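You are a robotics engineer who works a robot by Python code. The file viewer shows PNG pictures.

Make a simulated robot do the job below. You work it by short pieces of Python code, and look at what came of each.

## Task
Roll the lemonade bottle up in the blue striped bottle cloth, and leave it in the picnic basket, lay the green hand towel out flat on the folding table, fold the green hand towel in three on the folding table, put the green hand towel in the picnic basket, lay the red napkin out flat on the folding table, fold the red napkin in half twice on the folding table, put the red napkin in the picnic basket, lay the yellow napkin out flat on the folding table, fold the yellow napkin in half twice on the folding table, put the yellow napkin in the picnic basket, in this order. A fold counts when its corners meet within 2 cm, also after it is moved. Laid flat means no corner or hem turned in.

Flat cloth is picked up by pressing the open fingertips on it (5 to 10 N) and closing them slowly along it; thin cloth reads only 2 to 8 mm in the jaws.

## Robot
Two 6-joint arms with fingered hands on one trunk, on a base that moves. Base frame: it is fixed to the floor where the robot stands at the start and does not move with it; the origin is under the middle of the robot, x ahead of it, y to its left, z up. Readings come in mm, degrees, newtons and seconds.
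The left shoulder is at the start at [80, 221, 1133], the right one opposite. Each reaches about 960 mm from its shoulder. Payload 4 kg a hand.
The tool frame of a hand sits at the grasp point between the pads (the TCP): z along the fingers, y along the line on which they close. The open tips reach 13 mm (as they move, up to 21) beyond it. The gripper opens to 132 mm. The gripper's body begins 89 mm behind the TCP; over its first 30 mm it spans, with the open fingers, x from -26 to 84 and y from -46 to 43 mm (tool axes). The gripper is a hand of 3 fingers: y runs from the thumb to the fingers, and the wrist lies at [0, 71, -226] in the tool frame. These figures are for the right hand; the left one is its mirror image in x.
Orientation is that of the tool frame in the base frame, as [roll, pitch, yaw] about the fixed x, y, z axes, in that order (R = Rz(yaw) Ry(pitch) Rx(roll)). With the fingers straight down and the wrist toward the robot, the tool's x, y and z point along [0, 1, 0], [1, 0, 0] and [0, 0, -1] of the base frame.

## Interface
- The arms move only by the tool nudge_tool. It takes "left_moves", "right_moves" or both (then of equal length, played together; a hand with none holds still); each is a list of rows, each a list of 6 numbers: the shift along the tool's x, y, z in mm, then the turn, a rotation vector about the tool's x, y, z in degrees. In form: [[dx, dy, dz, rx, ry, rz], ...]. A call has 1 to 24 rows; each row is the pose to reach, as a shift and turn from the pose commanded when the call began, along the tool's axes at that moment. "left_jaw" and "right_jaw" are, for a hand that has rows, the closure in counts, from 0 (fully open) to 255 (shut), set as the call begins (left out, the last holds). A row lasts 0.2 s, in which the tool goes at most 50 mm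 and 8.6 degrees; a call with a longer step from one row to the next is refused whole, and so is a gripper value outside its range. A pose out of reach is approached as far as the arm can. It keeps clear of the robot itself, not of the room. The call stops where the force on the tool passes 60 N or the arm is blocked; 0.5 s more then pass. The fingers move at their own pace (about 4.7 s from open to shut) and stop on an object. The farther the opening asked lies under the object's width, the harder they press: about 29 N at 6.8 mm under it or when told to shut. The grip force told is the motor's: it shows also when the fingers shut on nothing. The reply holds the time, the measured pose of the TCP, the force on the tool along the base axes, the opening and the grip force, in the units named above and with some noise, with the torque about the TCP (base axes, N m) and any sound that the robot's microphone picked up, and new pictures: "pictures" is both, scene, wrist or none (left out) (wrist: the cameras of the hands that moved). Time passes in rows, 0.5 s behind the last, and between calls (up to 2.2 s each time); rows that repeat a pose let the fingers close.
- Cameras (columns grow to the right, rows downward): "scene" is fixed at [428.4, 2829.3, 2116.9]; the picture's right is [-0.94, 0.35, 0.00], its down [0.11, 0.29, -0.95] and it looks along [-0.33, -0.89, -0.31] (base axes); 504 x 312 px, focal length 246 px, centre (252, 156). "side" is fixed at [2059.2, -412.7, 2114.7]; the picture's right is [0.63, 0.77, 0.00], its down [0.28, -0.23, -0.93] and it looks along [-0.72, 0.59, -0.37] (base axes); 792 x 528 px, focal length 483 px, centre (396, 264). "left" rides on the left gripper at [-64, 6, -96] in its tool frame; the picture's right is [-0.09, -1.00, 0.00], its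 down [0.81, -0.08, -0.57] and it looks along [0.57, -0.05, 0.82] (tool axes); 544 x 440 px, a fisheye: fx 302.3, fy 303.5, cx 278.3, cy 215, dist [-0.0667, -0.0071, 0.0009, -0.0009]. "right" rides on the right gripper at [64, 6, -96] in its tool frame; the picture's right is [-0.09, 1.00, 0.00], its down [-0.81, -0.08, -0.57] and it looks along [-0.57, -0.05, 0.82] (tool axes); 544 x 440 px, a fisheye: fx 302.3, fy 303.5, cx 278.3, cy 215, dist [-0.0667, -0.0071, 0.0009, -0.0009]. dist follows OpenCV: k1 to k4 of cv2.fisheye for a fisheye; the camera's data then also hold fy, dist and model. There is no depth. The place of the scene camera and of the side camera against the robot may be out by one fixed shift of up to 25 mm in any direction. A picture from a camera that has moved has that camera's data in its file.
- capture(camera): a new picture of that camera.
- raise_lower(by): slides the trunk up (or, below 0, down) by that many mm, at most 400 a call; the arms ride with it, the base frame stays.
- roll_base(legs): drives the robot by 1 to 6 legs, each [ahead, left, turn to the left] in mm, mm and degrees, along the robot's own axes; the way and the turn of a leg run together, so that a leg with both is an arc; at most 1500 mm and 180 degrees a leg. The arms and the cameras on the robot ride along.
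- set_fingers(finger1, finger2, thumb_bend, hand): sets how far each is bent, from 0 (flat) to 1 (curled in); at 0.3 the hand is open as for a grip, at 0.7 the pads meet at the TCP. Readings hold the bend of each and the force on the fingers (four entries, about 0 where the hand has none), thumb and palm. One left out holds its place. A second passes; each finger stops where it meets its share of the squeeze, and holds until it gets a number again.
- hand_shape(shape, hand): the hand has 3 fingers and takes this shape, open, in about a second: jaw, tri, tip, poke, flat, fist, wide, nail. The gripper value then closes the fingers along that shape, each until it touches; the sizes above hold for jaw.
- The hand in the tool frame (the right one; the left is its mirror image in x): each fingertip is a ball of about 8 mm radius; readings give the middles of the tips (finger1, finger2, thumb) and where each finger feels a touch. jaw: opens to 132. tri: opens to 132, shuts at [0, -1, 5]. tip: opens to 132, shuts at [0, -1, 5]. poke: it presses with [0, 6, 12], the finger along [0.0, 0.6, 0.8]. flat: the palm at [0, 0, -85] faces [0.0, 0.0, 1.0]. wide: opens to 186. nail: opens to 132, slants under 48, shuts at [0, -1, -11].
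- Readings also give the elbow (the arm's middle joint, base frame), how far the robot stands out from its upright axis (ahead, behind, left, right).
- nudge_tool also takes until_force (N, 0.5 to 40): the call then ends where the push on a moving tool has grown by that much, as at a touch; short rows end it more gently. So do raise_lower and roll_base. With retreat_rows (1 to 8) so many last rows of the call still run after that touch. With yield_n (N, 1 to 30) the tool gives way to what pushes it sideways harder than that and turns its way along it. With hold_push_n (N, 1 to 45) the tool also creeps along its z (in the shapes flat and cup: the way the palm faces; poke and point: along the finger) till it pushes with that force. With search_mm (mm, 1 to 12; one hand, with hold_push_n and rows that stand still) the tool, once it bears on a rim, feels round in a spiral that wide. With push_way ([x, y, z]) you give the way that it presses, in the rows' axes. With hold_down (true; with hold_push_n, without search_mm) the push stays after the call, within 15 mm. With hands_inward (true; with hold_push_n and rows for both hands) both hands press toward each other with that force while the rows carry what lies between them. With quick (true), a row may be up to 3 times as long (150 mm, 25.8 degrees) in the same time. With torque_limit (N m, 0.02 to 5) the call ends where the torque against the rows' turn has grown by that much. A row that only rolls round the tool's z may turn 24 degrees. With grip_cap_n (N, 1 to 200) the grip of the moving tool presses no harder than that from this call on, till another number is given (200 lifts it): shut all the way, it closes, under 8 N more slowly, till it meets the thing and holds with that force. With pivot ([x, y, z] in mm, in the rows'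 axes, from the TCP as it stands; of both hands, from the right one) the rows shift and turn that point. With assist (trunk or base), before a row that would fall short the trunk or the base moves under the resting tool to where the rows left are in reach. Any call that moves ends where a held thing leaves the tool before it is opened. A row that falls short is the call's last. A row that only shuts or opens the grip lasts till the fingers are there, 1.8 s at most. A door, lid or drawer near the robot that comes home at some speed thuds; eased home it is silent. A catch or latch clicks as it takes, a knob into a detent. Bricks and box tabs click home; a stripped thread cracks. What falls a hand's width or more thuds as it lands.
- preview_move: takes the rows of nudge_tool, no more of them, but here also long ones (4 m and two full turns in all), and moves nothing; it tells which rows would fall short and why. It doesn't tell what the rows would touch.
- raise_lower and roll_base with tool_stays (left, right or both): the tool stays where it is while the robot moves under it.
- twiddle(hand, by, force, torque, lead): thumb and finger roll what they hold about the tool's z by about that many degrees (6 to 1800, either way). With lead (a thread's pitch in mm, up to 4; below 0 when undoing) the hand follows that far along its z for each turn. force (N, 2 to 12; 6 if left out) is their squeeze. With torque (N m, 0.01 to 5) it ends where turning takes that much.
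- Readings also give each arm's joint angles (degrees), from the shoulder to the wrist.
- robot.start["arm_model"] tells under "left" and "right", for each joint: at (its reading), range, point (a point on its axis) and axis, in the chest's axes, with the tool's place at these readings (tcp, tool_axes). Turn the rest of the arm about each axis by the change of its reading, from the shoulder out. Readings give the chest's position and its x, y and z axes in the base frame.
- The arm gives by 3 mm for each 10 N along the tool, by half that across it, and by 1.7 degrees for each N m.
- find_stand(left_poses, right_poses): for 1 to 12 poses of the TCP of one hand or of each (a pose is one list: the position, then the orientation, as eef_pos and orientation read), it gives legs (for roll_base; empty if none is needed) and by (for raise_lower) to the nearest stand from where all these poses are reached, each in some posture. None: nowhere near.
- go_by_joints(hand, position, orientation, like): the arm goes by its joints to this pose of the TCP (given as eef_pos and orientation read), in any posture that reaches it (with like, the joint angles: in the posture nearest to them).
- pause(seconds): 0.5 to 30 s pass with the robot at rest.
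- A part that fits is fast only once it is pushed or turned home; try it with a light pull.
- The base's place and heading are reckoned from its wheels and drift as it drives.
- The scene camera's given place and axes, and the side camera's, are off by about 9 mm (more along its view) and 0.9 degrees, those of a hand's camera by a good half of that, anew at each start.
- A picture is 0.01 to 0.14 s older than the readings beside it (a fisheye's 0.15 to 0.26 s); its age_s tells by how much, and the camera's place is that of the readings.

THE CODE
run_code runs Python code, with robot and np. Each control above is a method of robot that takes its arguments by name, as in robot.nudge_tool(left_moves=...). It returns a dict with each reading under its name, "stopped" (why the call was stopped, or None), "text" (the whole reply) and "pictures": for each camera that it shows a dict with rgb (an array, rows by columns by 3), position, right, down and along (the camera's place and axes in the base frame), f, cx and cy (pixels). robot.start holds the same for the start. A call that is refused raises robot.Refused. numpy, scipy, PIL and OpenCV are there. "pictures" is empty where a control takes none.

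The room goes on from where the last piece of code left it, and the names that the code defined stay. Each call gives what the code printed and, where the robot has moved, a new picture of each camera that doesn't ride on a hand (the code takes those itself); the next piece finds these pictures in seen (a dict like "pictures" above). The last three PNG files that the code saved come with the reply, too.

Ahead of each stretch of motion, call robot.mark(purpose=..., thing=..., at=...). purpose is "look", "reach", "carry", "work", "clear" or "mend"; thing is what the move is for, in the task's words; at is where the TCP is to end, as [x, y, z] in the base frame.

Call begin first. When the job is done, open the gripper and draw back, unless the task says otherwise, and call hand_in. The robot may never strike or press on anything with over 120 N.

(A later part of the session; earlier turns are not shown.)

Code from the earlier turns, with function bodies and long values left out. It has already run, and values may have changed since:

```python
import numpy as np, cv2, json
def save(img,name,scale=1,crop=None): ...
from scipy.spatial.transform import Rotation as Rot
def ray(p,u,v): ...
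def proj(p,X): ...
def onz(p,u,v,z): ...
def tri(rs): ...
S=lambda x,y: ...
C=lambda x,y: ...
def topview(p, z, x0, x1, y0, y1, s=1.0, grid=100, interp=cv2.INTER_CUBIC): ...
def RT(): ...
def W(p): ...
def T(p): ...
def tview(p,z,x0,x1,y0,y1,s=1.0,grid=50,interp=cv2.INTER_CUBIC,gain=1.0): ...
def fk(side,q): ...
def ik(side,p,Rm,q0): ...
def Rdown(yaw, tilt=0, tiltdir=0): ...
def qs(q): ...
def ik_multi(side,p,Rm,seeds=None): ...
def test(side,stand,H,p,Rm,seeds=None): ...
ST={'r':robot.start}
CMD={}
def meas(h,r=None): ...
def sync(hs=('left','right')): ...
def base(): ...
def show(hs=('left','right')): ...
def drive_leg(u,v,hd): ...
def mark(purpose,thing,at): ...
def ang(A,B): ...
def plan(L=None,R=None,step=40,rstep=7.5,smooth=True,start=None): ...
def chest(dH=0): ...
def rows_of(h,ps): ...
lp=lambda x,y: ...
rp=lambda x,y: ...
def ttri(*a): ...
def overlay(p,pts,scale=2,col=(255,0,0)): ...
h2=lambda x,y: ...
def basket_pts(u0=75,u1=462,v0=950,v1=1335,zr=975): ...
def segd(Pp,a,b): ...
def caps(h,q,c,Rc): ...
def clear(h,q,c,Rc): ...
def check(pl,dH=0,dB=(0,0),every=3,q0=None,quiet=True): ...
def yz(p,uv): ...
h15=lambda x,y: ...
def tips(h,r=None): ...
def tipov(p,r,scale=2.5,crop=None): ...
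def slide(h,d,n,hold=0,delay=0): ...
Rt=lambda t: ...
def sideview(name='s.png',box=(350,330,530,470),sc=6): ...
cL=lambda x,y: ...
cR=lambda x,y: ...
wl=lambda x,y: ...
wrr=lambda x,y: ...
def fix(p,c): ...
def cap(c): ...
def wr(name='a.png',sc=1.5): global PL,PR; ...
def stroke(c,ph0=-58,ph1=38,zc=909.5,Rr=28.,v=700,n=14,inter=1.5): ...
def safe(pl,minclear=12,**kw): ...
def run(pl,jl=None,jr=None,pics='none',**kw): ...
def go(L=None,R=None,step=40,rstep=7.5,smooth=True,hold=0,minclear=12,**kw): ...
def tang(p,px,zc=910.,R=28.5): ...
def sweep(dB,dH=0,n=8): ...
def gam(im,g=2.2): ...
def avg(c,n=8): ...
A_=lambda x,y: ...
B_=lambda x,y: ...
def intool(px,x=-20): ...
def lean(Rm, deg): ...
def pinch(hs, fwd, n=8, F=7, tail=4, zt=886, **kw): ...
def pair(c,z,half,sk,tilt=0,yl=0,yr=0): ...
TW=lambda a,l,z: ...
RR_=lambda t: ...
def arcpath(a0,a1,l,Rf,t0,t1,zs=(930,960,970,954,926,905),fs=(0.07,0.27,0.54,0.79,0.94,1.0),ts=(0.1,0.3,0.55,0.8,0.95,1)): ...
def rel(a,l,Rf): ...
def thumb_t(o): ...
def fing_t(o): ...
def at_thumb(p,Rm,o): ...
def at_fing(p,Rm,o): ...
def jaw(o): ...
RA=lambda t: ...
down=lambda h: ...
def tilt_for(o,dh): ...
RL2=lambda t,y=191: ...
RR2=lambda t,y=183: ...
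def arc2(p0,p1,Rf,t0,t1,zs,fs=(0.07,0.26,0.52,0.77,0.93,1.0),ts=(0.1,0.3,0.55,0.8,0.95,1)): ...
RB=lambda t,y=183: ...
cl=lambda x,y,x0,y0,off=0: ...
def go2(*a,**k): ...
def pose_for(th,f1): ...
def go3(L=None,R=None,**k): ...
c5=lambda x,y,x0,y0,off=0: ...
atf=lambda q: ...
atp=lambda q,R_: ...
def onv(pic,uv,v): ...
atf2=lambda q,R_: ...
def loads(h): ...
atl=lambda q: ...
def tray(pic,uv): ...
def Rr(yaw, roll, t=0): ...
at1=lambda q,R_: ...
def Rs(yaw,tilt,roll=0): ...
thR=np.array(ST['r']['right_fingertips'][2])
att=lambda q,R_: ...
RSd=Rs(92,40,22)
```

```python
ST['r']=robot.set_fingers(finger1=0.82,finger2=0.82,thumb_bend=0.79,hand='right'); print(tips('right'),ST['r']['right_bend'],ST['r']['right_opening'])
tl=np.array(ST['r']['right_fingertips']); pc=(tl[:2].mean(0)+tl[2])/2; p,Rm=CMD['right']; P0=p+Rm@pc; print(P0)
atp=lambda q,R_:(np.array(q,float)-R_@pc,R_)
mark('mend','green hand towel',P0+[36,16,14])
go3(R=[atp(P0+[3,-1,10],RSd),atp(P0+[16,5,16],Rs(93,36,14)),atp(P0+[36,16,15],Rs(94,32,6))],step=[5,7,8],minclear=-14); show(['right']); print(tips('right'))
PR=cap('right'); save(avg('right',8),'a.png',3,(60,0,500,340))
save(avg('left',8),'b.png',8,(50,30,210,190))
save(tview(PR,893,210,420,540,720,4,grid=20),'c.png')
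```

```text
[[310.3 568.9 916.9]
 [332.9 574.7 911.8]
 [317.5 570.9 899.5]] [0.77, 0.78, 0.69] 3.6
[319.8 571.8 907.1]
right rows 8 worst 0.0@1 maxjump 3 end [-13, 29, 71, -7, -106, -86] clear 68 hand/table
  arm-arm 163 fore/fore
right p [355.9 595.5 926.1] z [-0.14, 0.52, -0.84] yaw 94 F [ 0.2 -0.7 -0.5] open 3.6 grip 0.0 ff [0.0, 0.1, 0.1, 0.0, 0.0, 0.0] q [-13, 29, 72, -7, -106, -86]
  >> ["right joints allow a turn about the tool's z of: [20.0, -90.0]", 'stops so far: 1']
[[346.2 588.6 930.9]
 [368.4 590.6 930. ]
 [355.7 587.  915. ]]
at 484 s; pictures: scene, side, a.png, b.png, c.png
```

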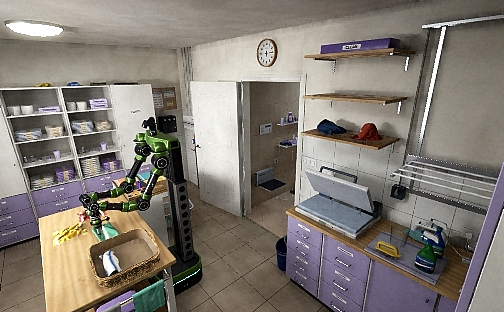

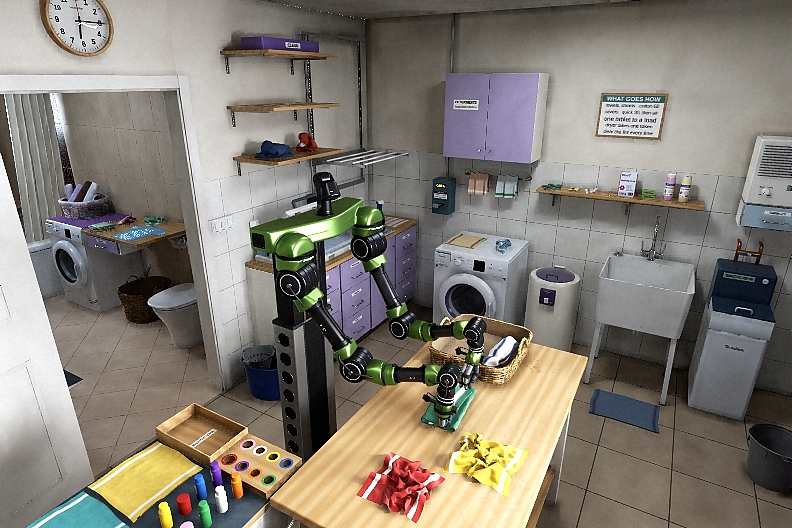

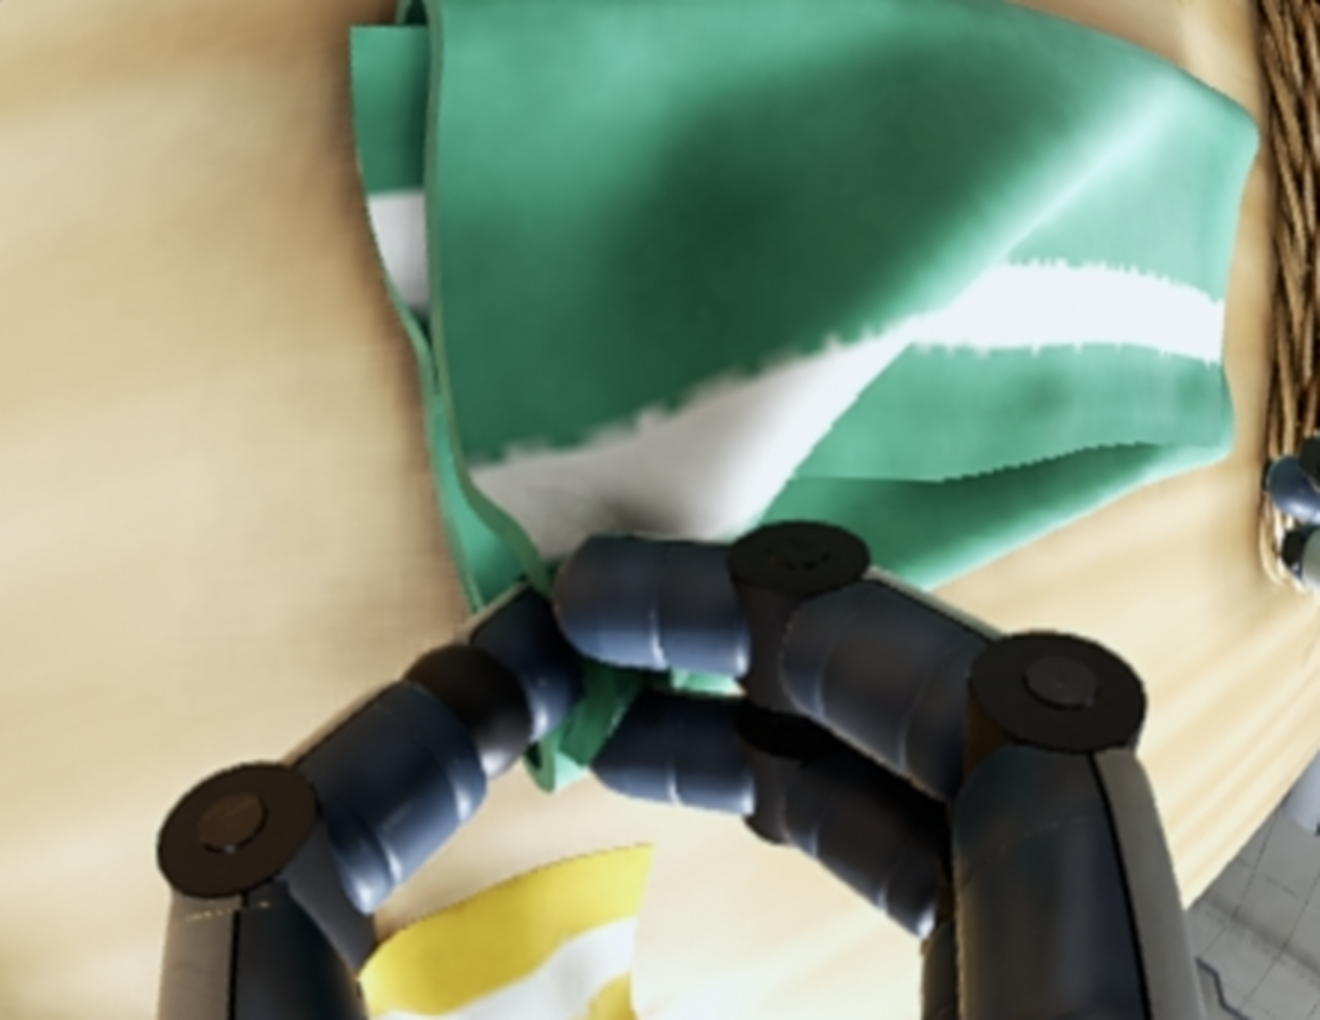

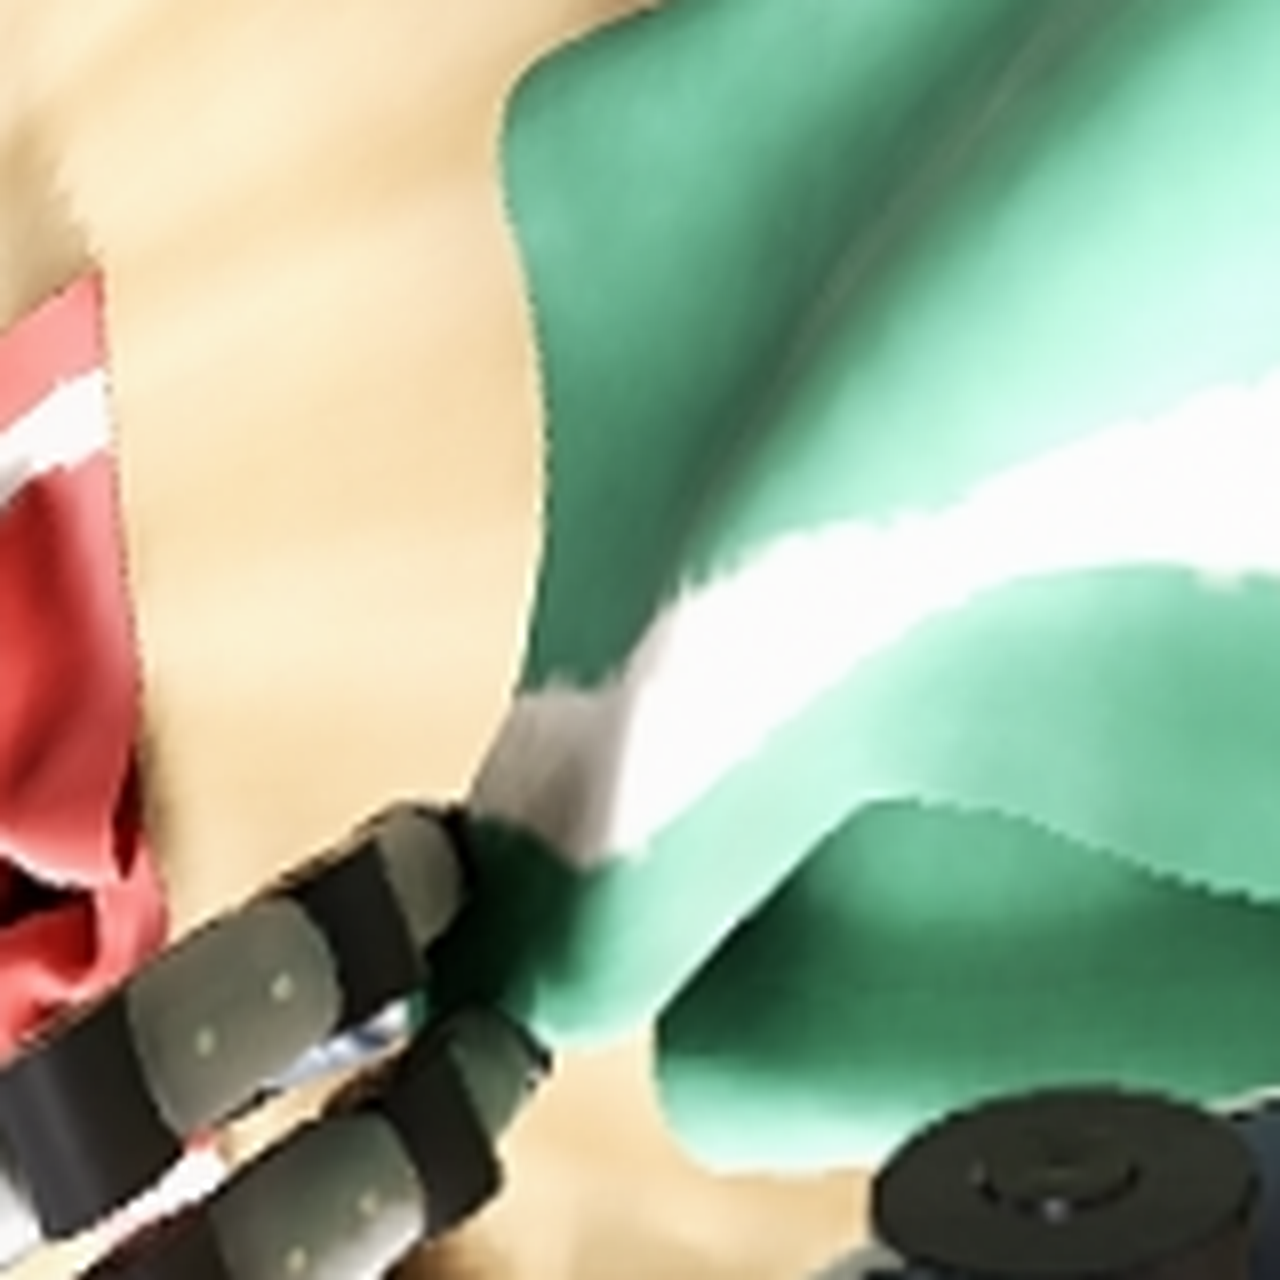

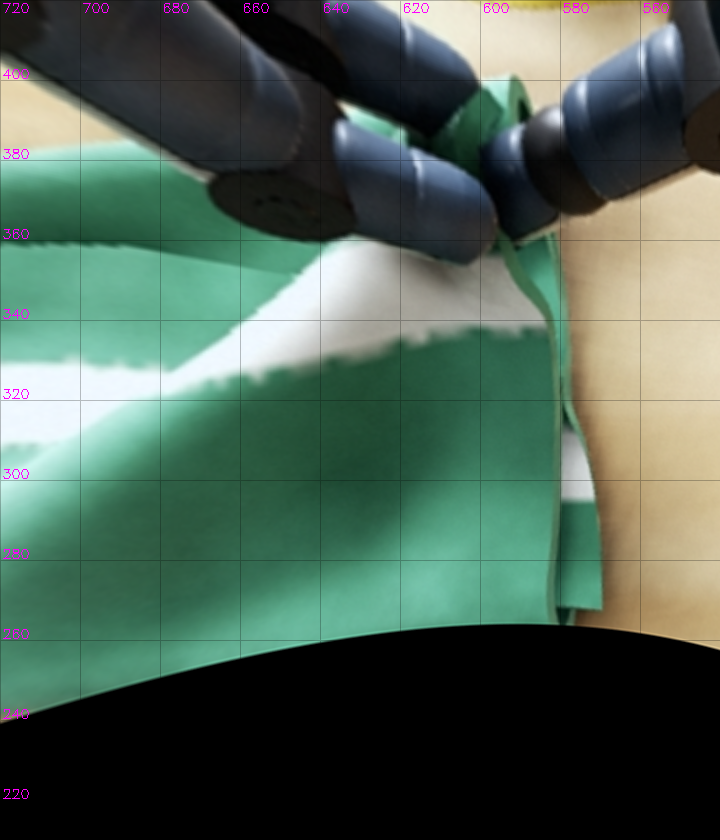

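```python
PL=cap('left'); PR=cap('right')
save(avg('left',8),'a.png',4,(40,0,340,230))
save(tview(PL,893,210,420,540,760,3.5,grid=20),'c.png')
for n,uv in dict(far=(60+550/3,790/3),inner=(60+352/3,28/3)).items(): print(n,T(onz(PR,*uv,889)))
print(ttri((PR,(60+470/3,465/3)),(PL,(50+515/8,30+695/8))))
print(ttri((PR,(60+550/3,790/3)),(PL,(50+700/8,30+1160/8))))
```

```text
far [404.2 593.4 889. ]
inner [267.1 570.9 889. ]
(array([332.4, 578.8, 908.2]), array([1.1, 1.1]))
(array([393.1, 588.5, 900.4]), array([1.7, 1.7]))
at 484 s; pictures: a.png, c.png
```

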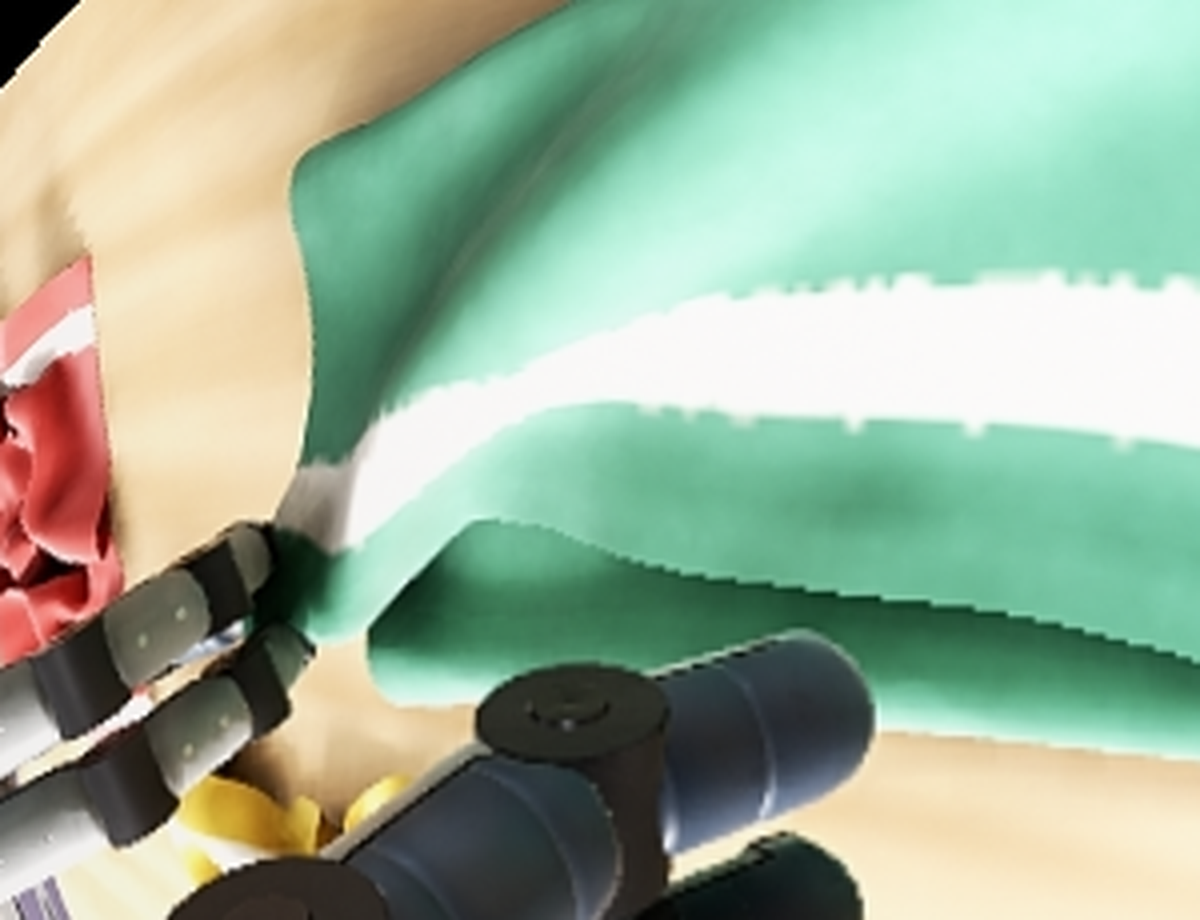

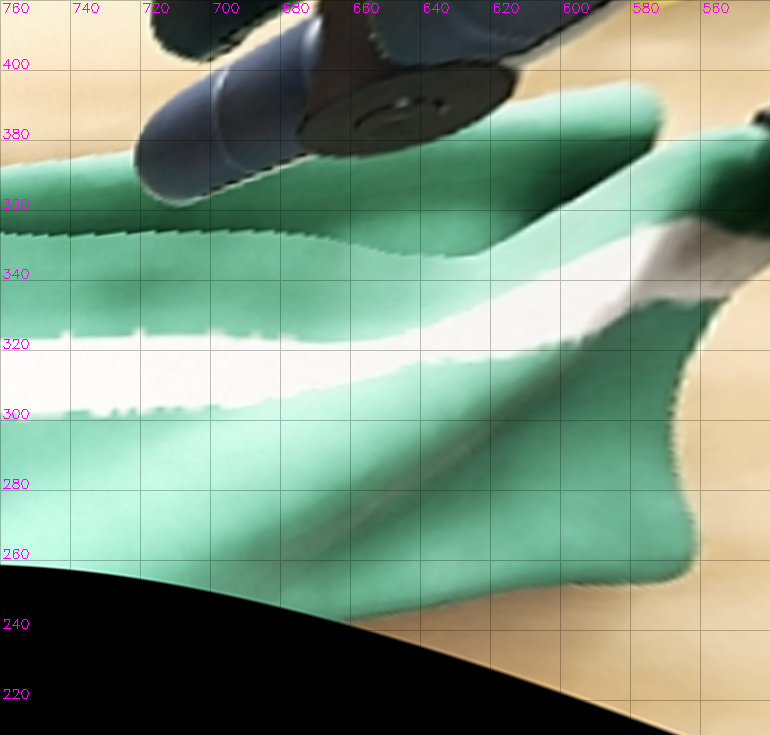

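```python
P1=P0+[36,16,15]
mark('mend','green hand towel',P1+[13,11,-5])
go3(R=[atp(P1+[8,6,-1],Rs(96,24,2)),atp(P1+[14,11,-4],Rs(98,14,0))],step=5,rstep=5,minclear=-14); show(['right']); print(tips('right'))
PL=cap('left'); save(tview(PL,893,210,420,540,760,3.5,grid=20),'a.png')
save(avg('right',8),'b.png',3,(60,0,500,340))
```

```text
right rows 5 worst 0.0@4 maxjump 4 end [-22, 31, 69, -26, -104, -81] clear 96 hand/table
  arm-arm 80 fore/fore
right p [368.9 607.2 919.1] z [-0.03, 0.24, -0.97] yaw 98 F [ 0.  -0.8 -0.6] open 3.7 grip 0.1 ff [0.0, 0.0, 0.1, 0.0, 0.1, 0.1] q [-22, 31, 69, -26, -105, -81]
  >> ["right joints allow a turn about the tool's z of: [20.0, -90.0]", 'stops so far: 1']
[[358.8 601.7 924.5]
 [380.8 604.3 925.8]
 [370.3 595.8 911.1]]
at 486 s; pictures: scene, side, a.png, b.png
```

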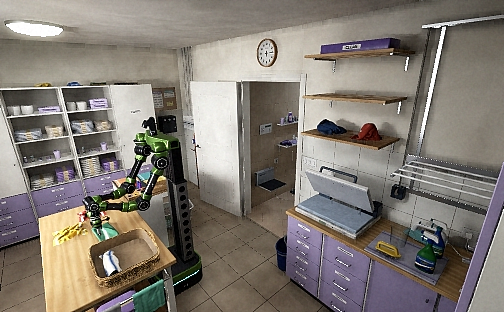

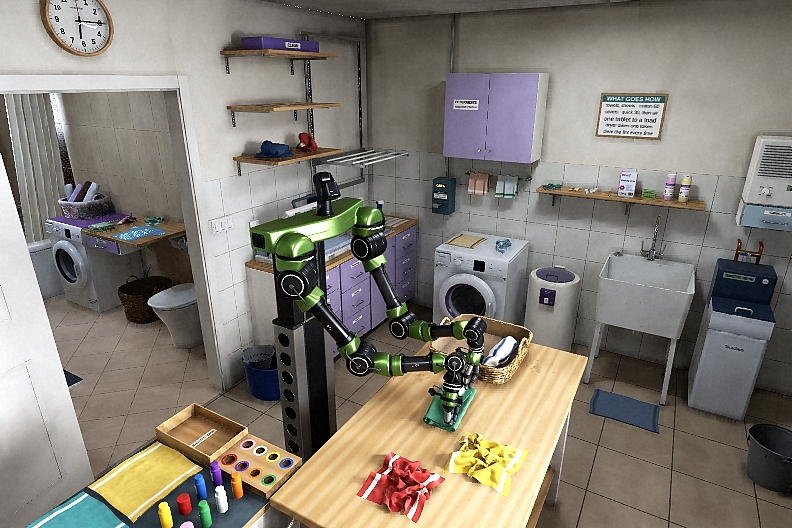

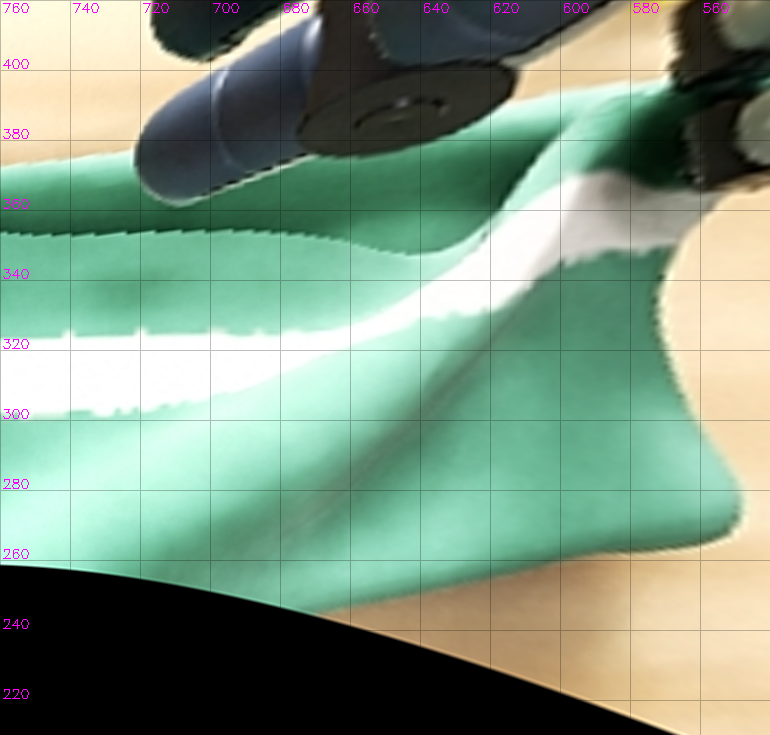

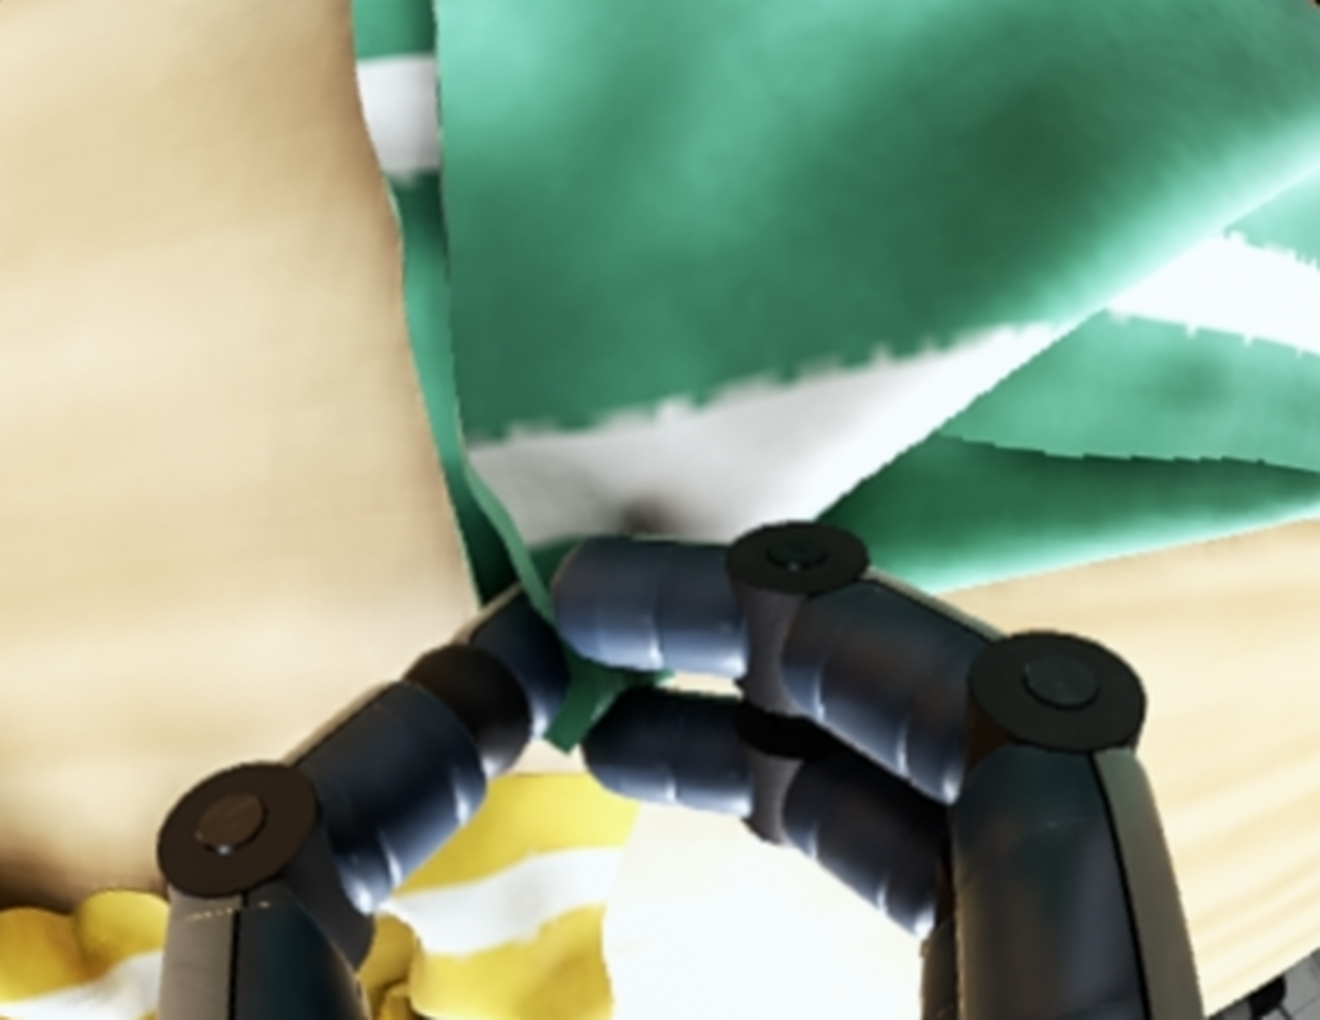

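```python
mark('clear','green hand towel',[345,575,960])
ST['r']=robot.set_fingers(finger1=0.66,finger2=0.66,thumb_bend=0.50,hand='right'); print(tips('right'))
save(avg('right',8),'b.png',3,(60,0,500,340))
p,Rm=CMD['right']
go3(R=[(p+[0,-3,14],Rm),((335,585,962),Rs(97,20,0))],step=[7,16],minclear=-14); show(['right'])
PL=cap('left'); save(tview(PL,893,210,420,540,760,3.5,grid=20),'a.png')
PR=cap('right'); save(tview(PR,893,210,420,540,760,3.5,grid=20),'c.png')
```

```text
[[354.7 620.5 918. ]
 [378.  623.4 917.7]
 [374.6 568.8 903.9]]
right rows 6 worst 0.0@3 maxjump 5 end [-18, 24, 86, -21, -113, -86] clear 106 hand/table
  arm-arm 80 fore/fore
right p [335.1 585.2 962. ] z [-0.04, 0.34, -0.94] yaw 97 F [ 0.6 -0.7 -0.5] open 41.9 grip 0.0 ff [0.0, 0.1, 0.1, 0.0, 0.0, 0.0] q [-18, 24, 87, -21, -113, -86]
  >> ["right joints allow a turn about the tool's z of: [0.0, -90.0]", 'stops so far: 1']
at 488 s; pictures: scene, side, b.png, a.png, c.png
```

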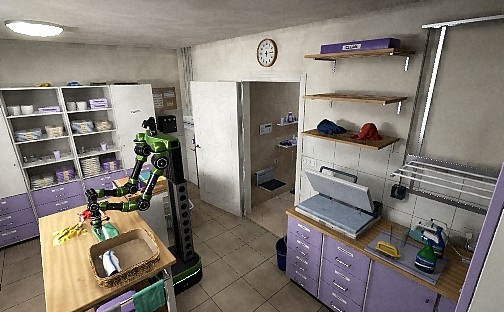

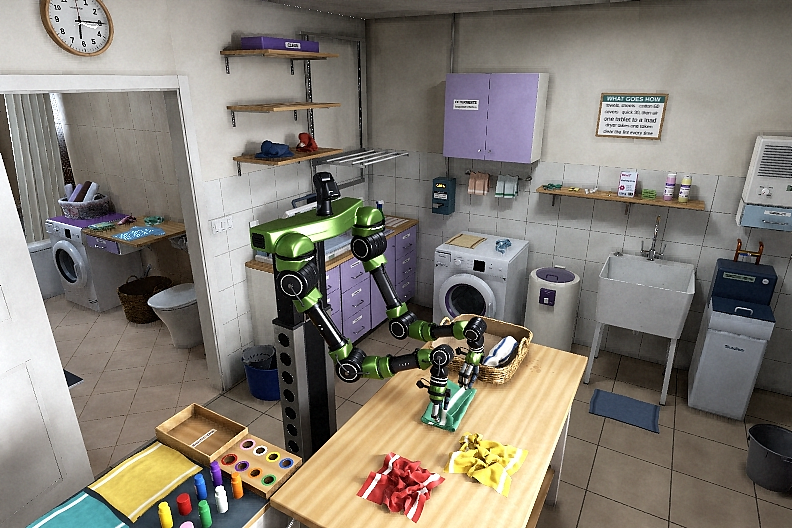

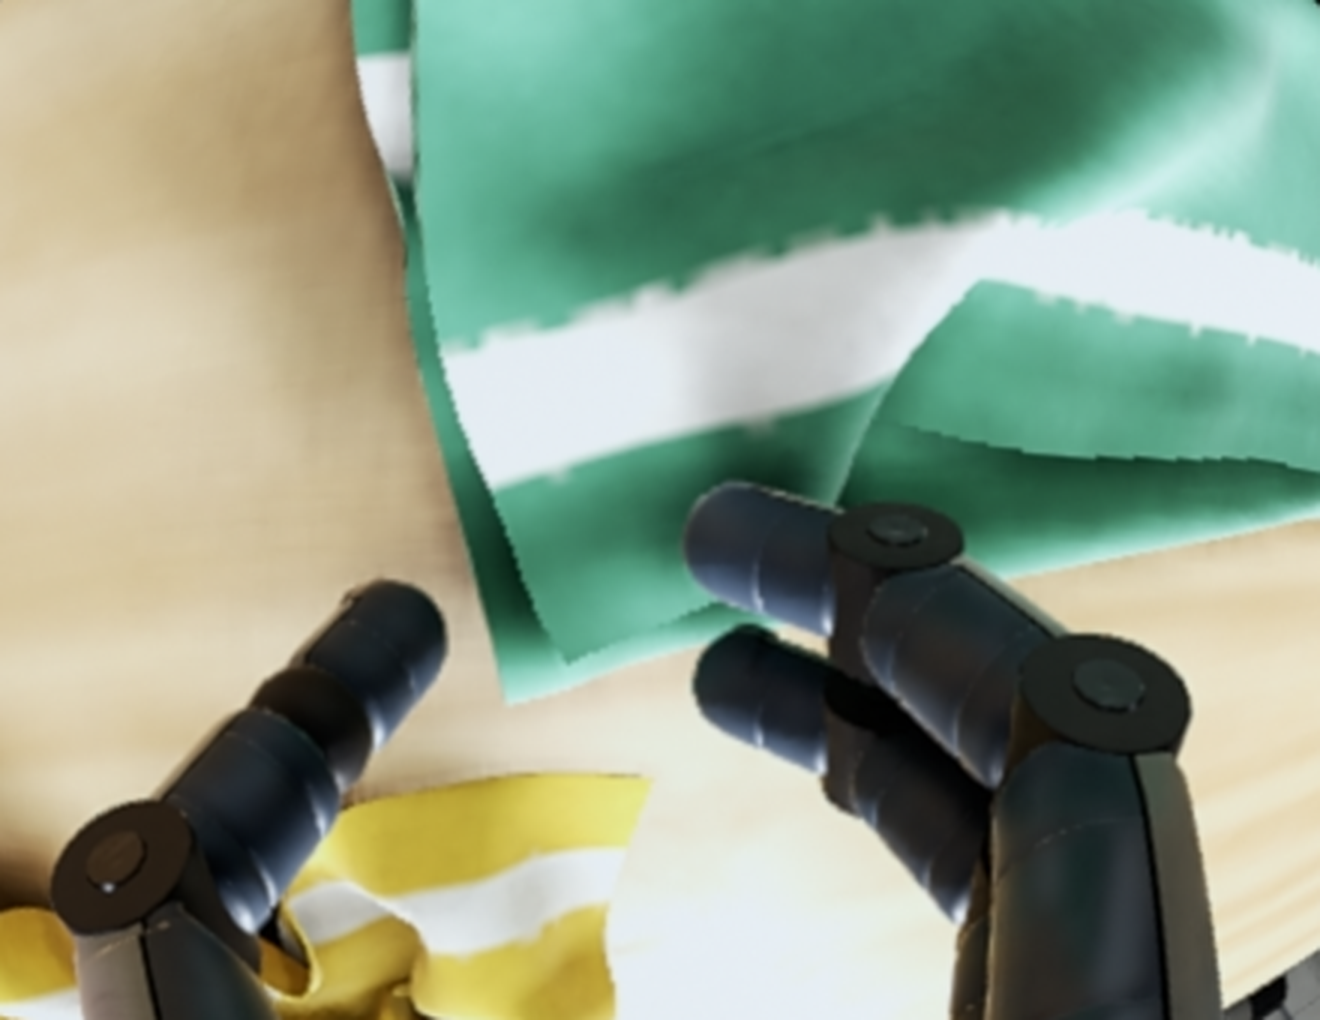

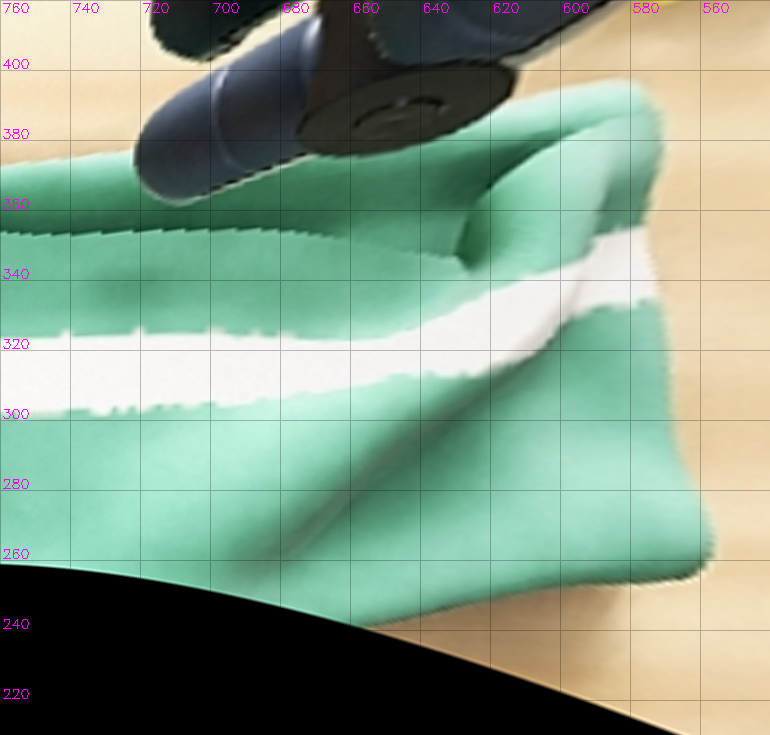

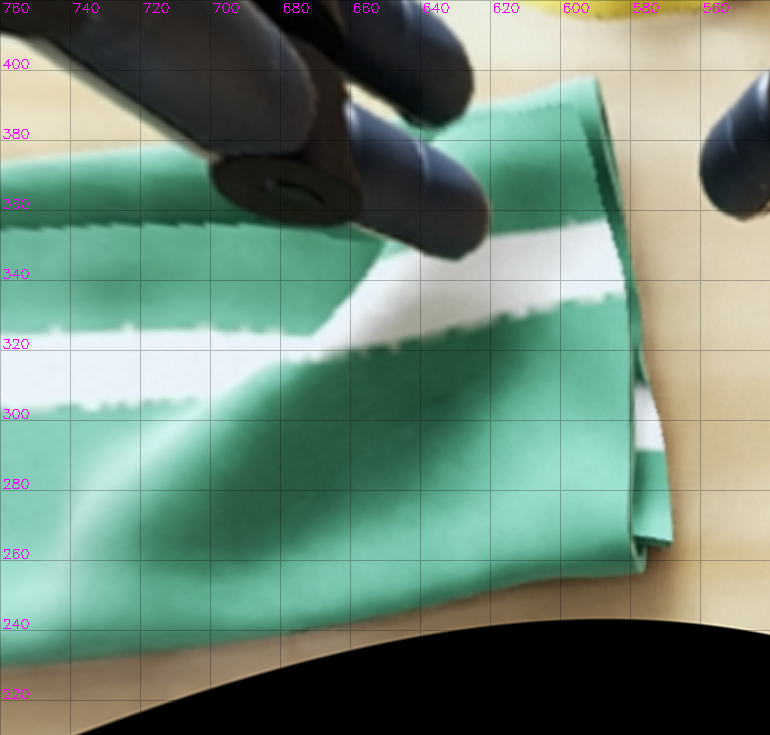

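```python
PL=cap('left'); PR=cap('right')
save(tview(PL,893,190,420,700,900,4,grid=20),'a.png')
save(avg('left',8),'b.png',3,(250,0,544,300))
sideview(box=(400,370,500,445),sc=11)
```

```text
at 488 s; pictures: a.png, b.png, s.png
```

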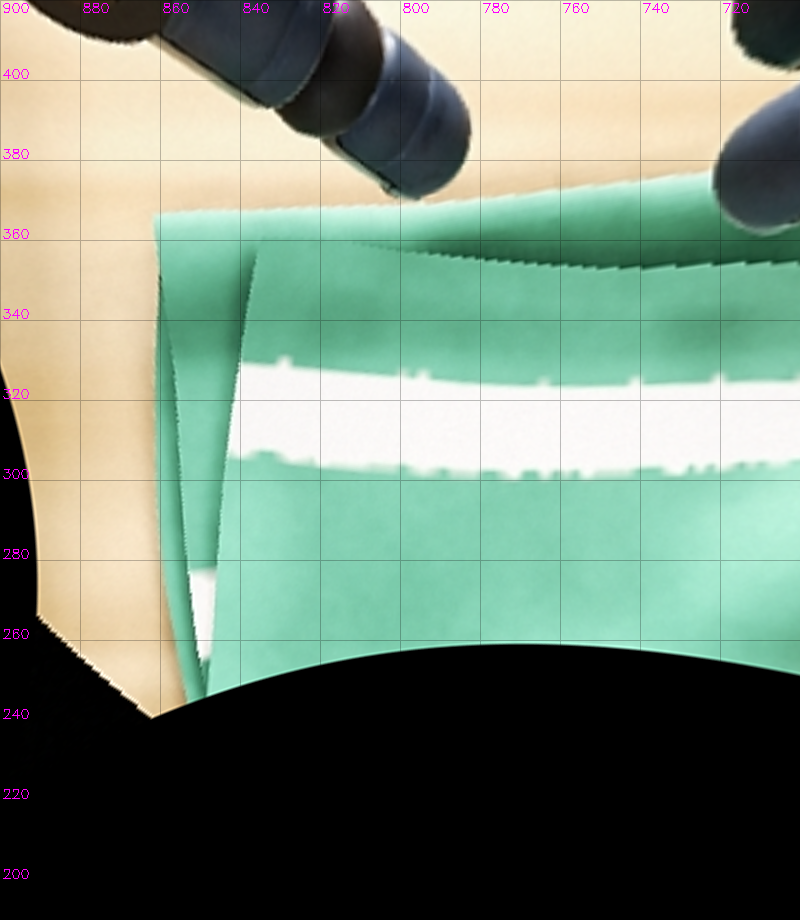

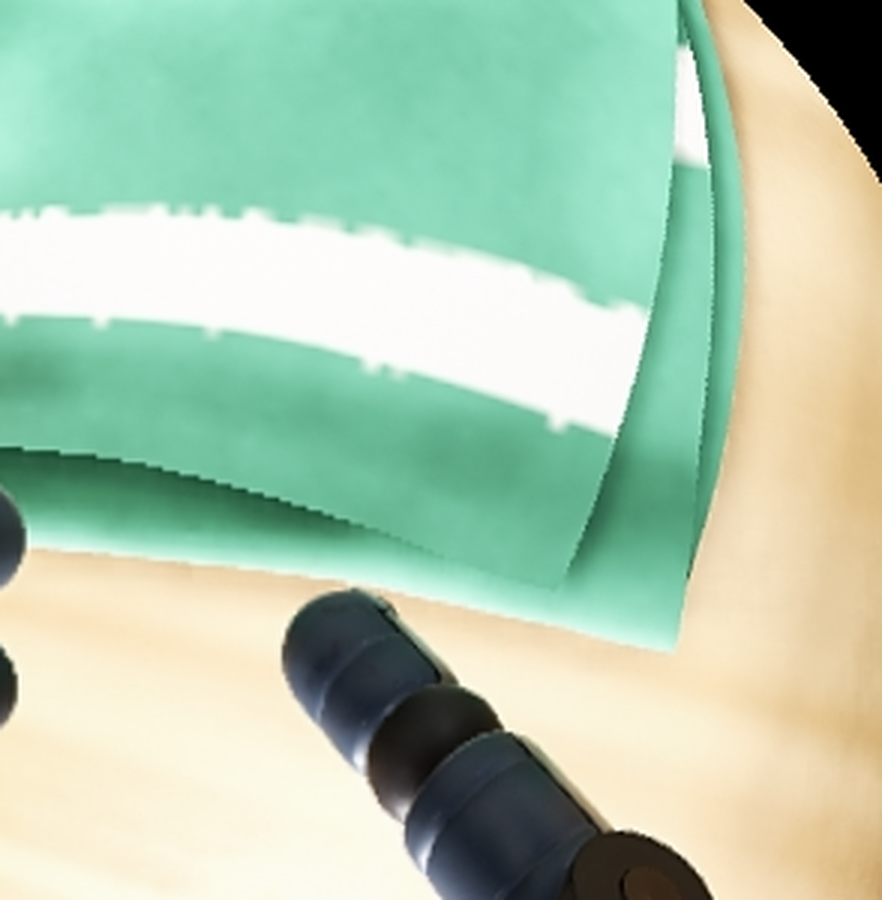

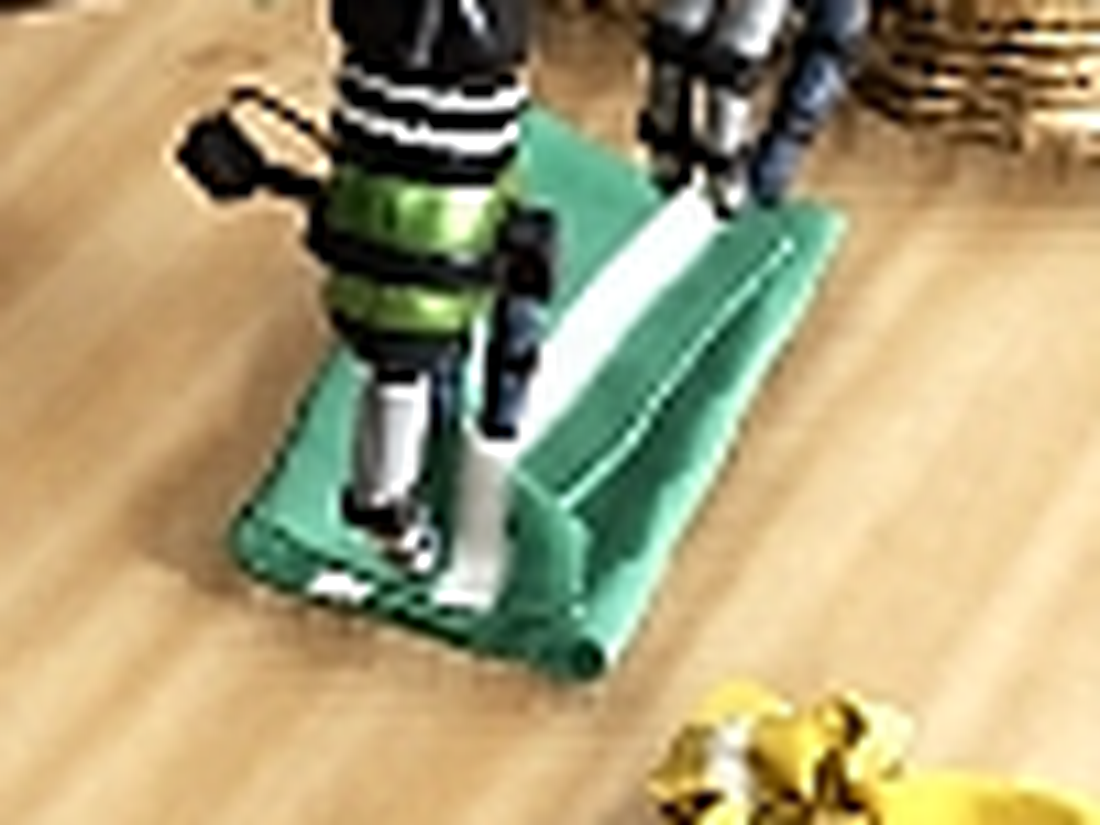

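```python
tlL=np.array(ST['r']['left_fingertips']); print(tlL, ST['r']['right_fingertips'])
f1L=np.array([-12,42,5.2]); RLs=Rs(270,0,0)@Rot.from_euler('y',9,degrees=True).as_matrix(); print(RLs@[24,0,0],RLs[:,2])
at1L=lambda q,R_:(np.array(q,float)-R_@f1L,R_)
thR=np.array([0,-12.3,4.0]); att=lambda q,R_:(np.array(q,float)-R_@thR,R_)
RRa=Rs(95,42,10)
pl=plan(L=[at1L((349,800,940),Rs(266,8)),at1L((348,806,915),RLs),at1L((348,806,895),RLs)],R=[att((362,680,948),Rs(96,34,6)),att((368,722,915),RRa),att((368,722,891.5),RRa)],step=20)
check(pl,quiet=False)
```

```text
[[-11.7  15.7   5.3]
 [ 11.5  14.4   5.2]
 [  0.1 -37.2   3.6]] [[12.3, 14.5, 4.7], [-11.1, 14.2, 5.0], [-0.4, -41.2, 5.5]]
[23.7 -0.   3.8] [ 0.2 -0.  -1. ]
left rows 10 worst 0.0@2 maxjump 4 end [-9, 17, 84, -41, -97, -85] clear 53 hand/basket
  0 [355. 789. 960.] [-3, 24, 86, -16, -108, -100] e=0 elbow=[  26.  838. 1113.]
  3 [363. 829. 948.] [-4, 24, 84, -27, -106, -100] e=0 elbow=[  26.  837. 1113.]
  6 [362. 845. 934.] [-6, 21, 85, -37, -103, -94] e=0 elbow=[   9.  830. 1104.]
  9 [359. 848. 902.] [-9, 17, 84, -41, -97, -85] e=0 elbow=[ -15.  827. 1093.]
right rows 10 worst 0.0@6 maxjump 7 end [-22, 43, 41, 4, -90, -80] clear 57 hand/table
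  0 [341. 604. 962.] [-19, 26, 83, -18, -113, -85] e=0 elbow=[  30.  473. 1122.]
  3 [355. 658. 960.] [-21, 32, 72, -10, -110, -81] e=0 elbow=[  58.  489. 1144.]
  6 [365. 709. 950.] [-22, 38, 59, -1, -103, -79] e=0 elbow=[  83.  505. 1169.]
  9 [368. 729. 903.] [-22, 43, 41, 4, -90, -80] e=0 elbow=[ 104.  512. 1192.]
  arm-arm 45 fore/fore
at 488 s; pictures: none, as the robot has not moved
```

```python
mark('mend','green hand towel',at1L((348,806,895),RLs)[0])
ST['r']=robot.set_fingers(finger1=0.68,finger2=0.68,thumb_bend=0.68,hand='right'); thR=np.array(ST['r']['right_fingertips'][2])
ST['r']=robot.set_fingers(finger1=0.5,finger2=0.5,thumb_bend=0.53,hand='left'); f1L=np.array(ST['r']['left_fingertips'][0]); print(thR,f1L)
go3(L=[at1L((349,800,940),Rs(266,8)),at1L((348,806,915),RLs)],R=[att((362,680,950),Rs(96,34,6)),att((368,722,915),RRa)],step=20,minclear=10)
go3(L=[at1L((348,806,895.5),RLs)],R=[att((368,722,891.5),RRa)],step=4.5,minclear=-14,hold=1); show(); print(tips('left'),tips('right'))
wr('w.png'); PL0=PL
save(np.hstack([tview(PL,893,210,400,690,900,3.5,grid=20),tview(PR,893,210,400,560,770,3.5,grid=20)]),'a.png')
```

```text
[ -0.2 -12.5   5.7] [-11.9  40.3   4.3]
left rows 8 worst 0.0@6 maxjump 4 end [-9, 18, 87, -42, -100, -87] clear 63 hand/basket
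right rows 8 worst 0.0@1 maxjump 9 end [-21, 42, 47, 4, -96, -80] clear 82 hand/table
  arm-arm 44 fore/fore
left rows 7 worst 0.0@0 maxjump 1 end [-9, 17, 84, -41, -97, -85] clear 54 hand/basket
right rows 7 worst 0.0@1 maxjump 2 end [-21, 43, 41, 4, -91, -80] clear 58 hand/table
  arm-arm 44 fore/fore
left p [359.2 844.7 903. ] z [0.15, -0.0, -0.99] yaw -90 F [ 0.4 -0.   3.3] open 63.1 grip 0.1 ff [0.1, 0.0, 0.0, 0.1, 0.0, 0.0] q [-9, 17, 85, -41, -98, -85]
right p [368.4 727.7 905. ] z [-0.23, 0.64, -0.73] yaw 95 F [-0.6  0.1  2.2] open 9.6 grip 0.1 ff [0.0, 0.1, 0.0, 0.1, 0.1, 0.0] q [-22, 42, 42, 4, -91, -80]
  >> ["left joints allow a turn about the tool's z of: [80.0, -30.0]", "right joints allow a turn about the tool's z of: [20.0, -90.0]", 'stops so far: 1']
[[348.1 804.4 897. ]
 [371.5 803.9 899.6]
 [359.8 881.9 899.4]] [[355.3 736.5 909.7]
 [378.2 741.5 907. ]
 [368.1 722.6 895.2]]
at 495 s; pictures: scene, side, w.png, a.png
```

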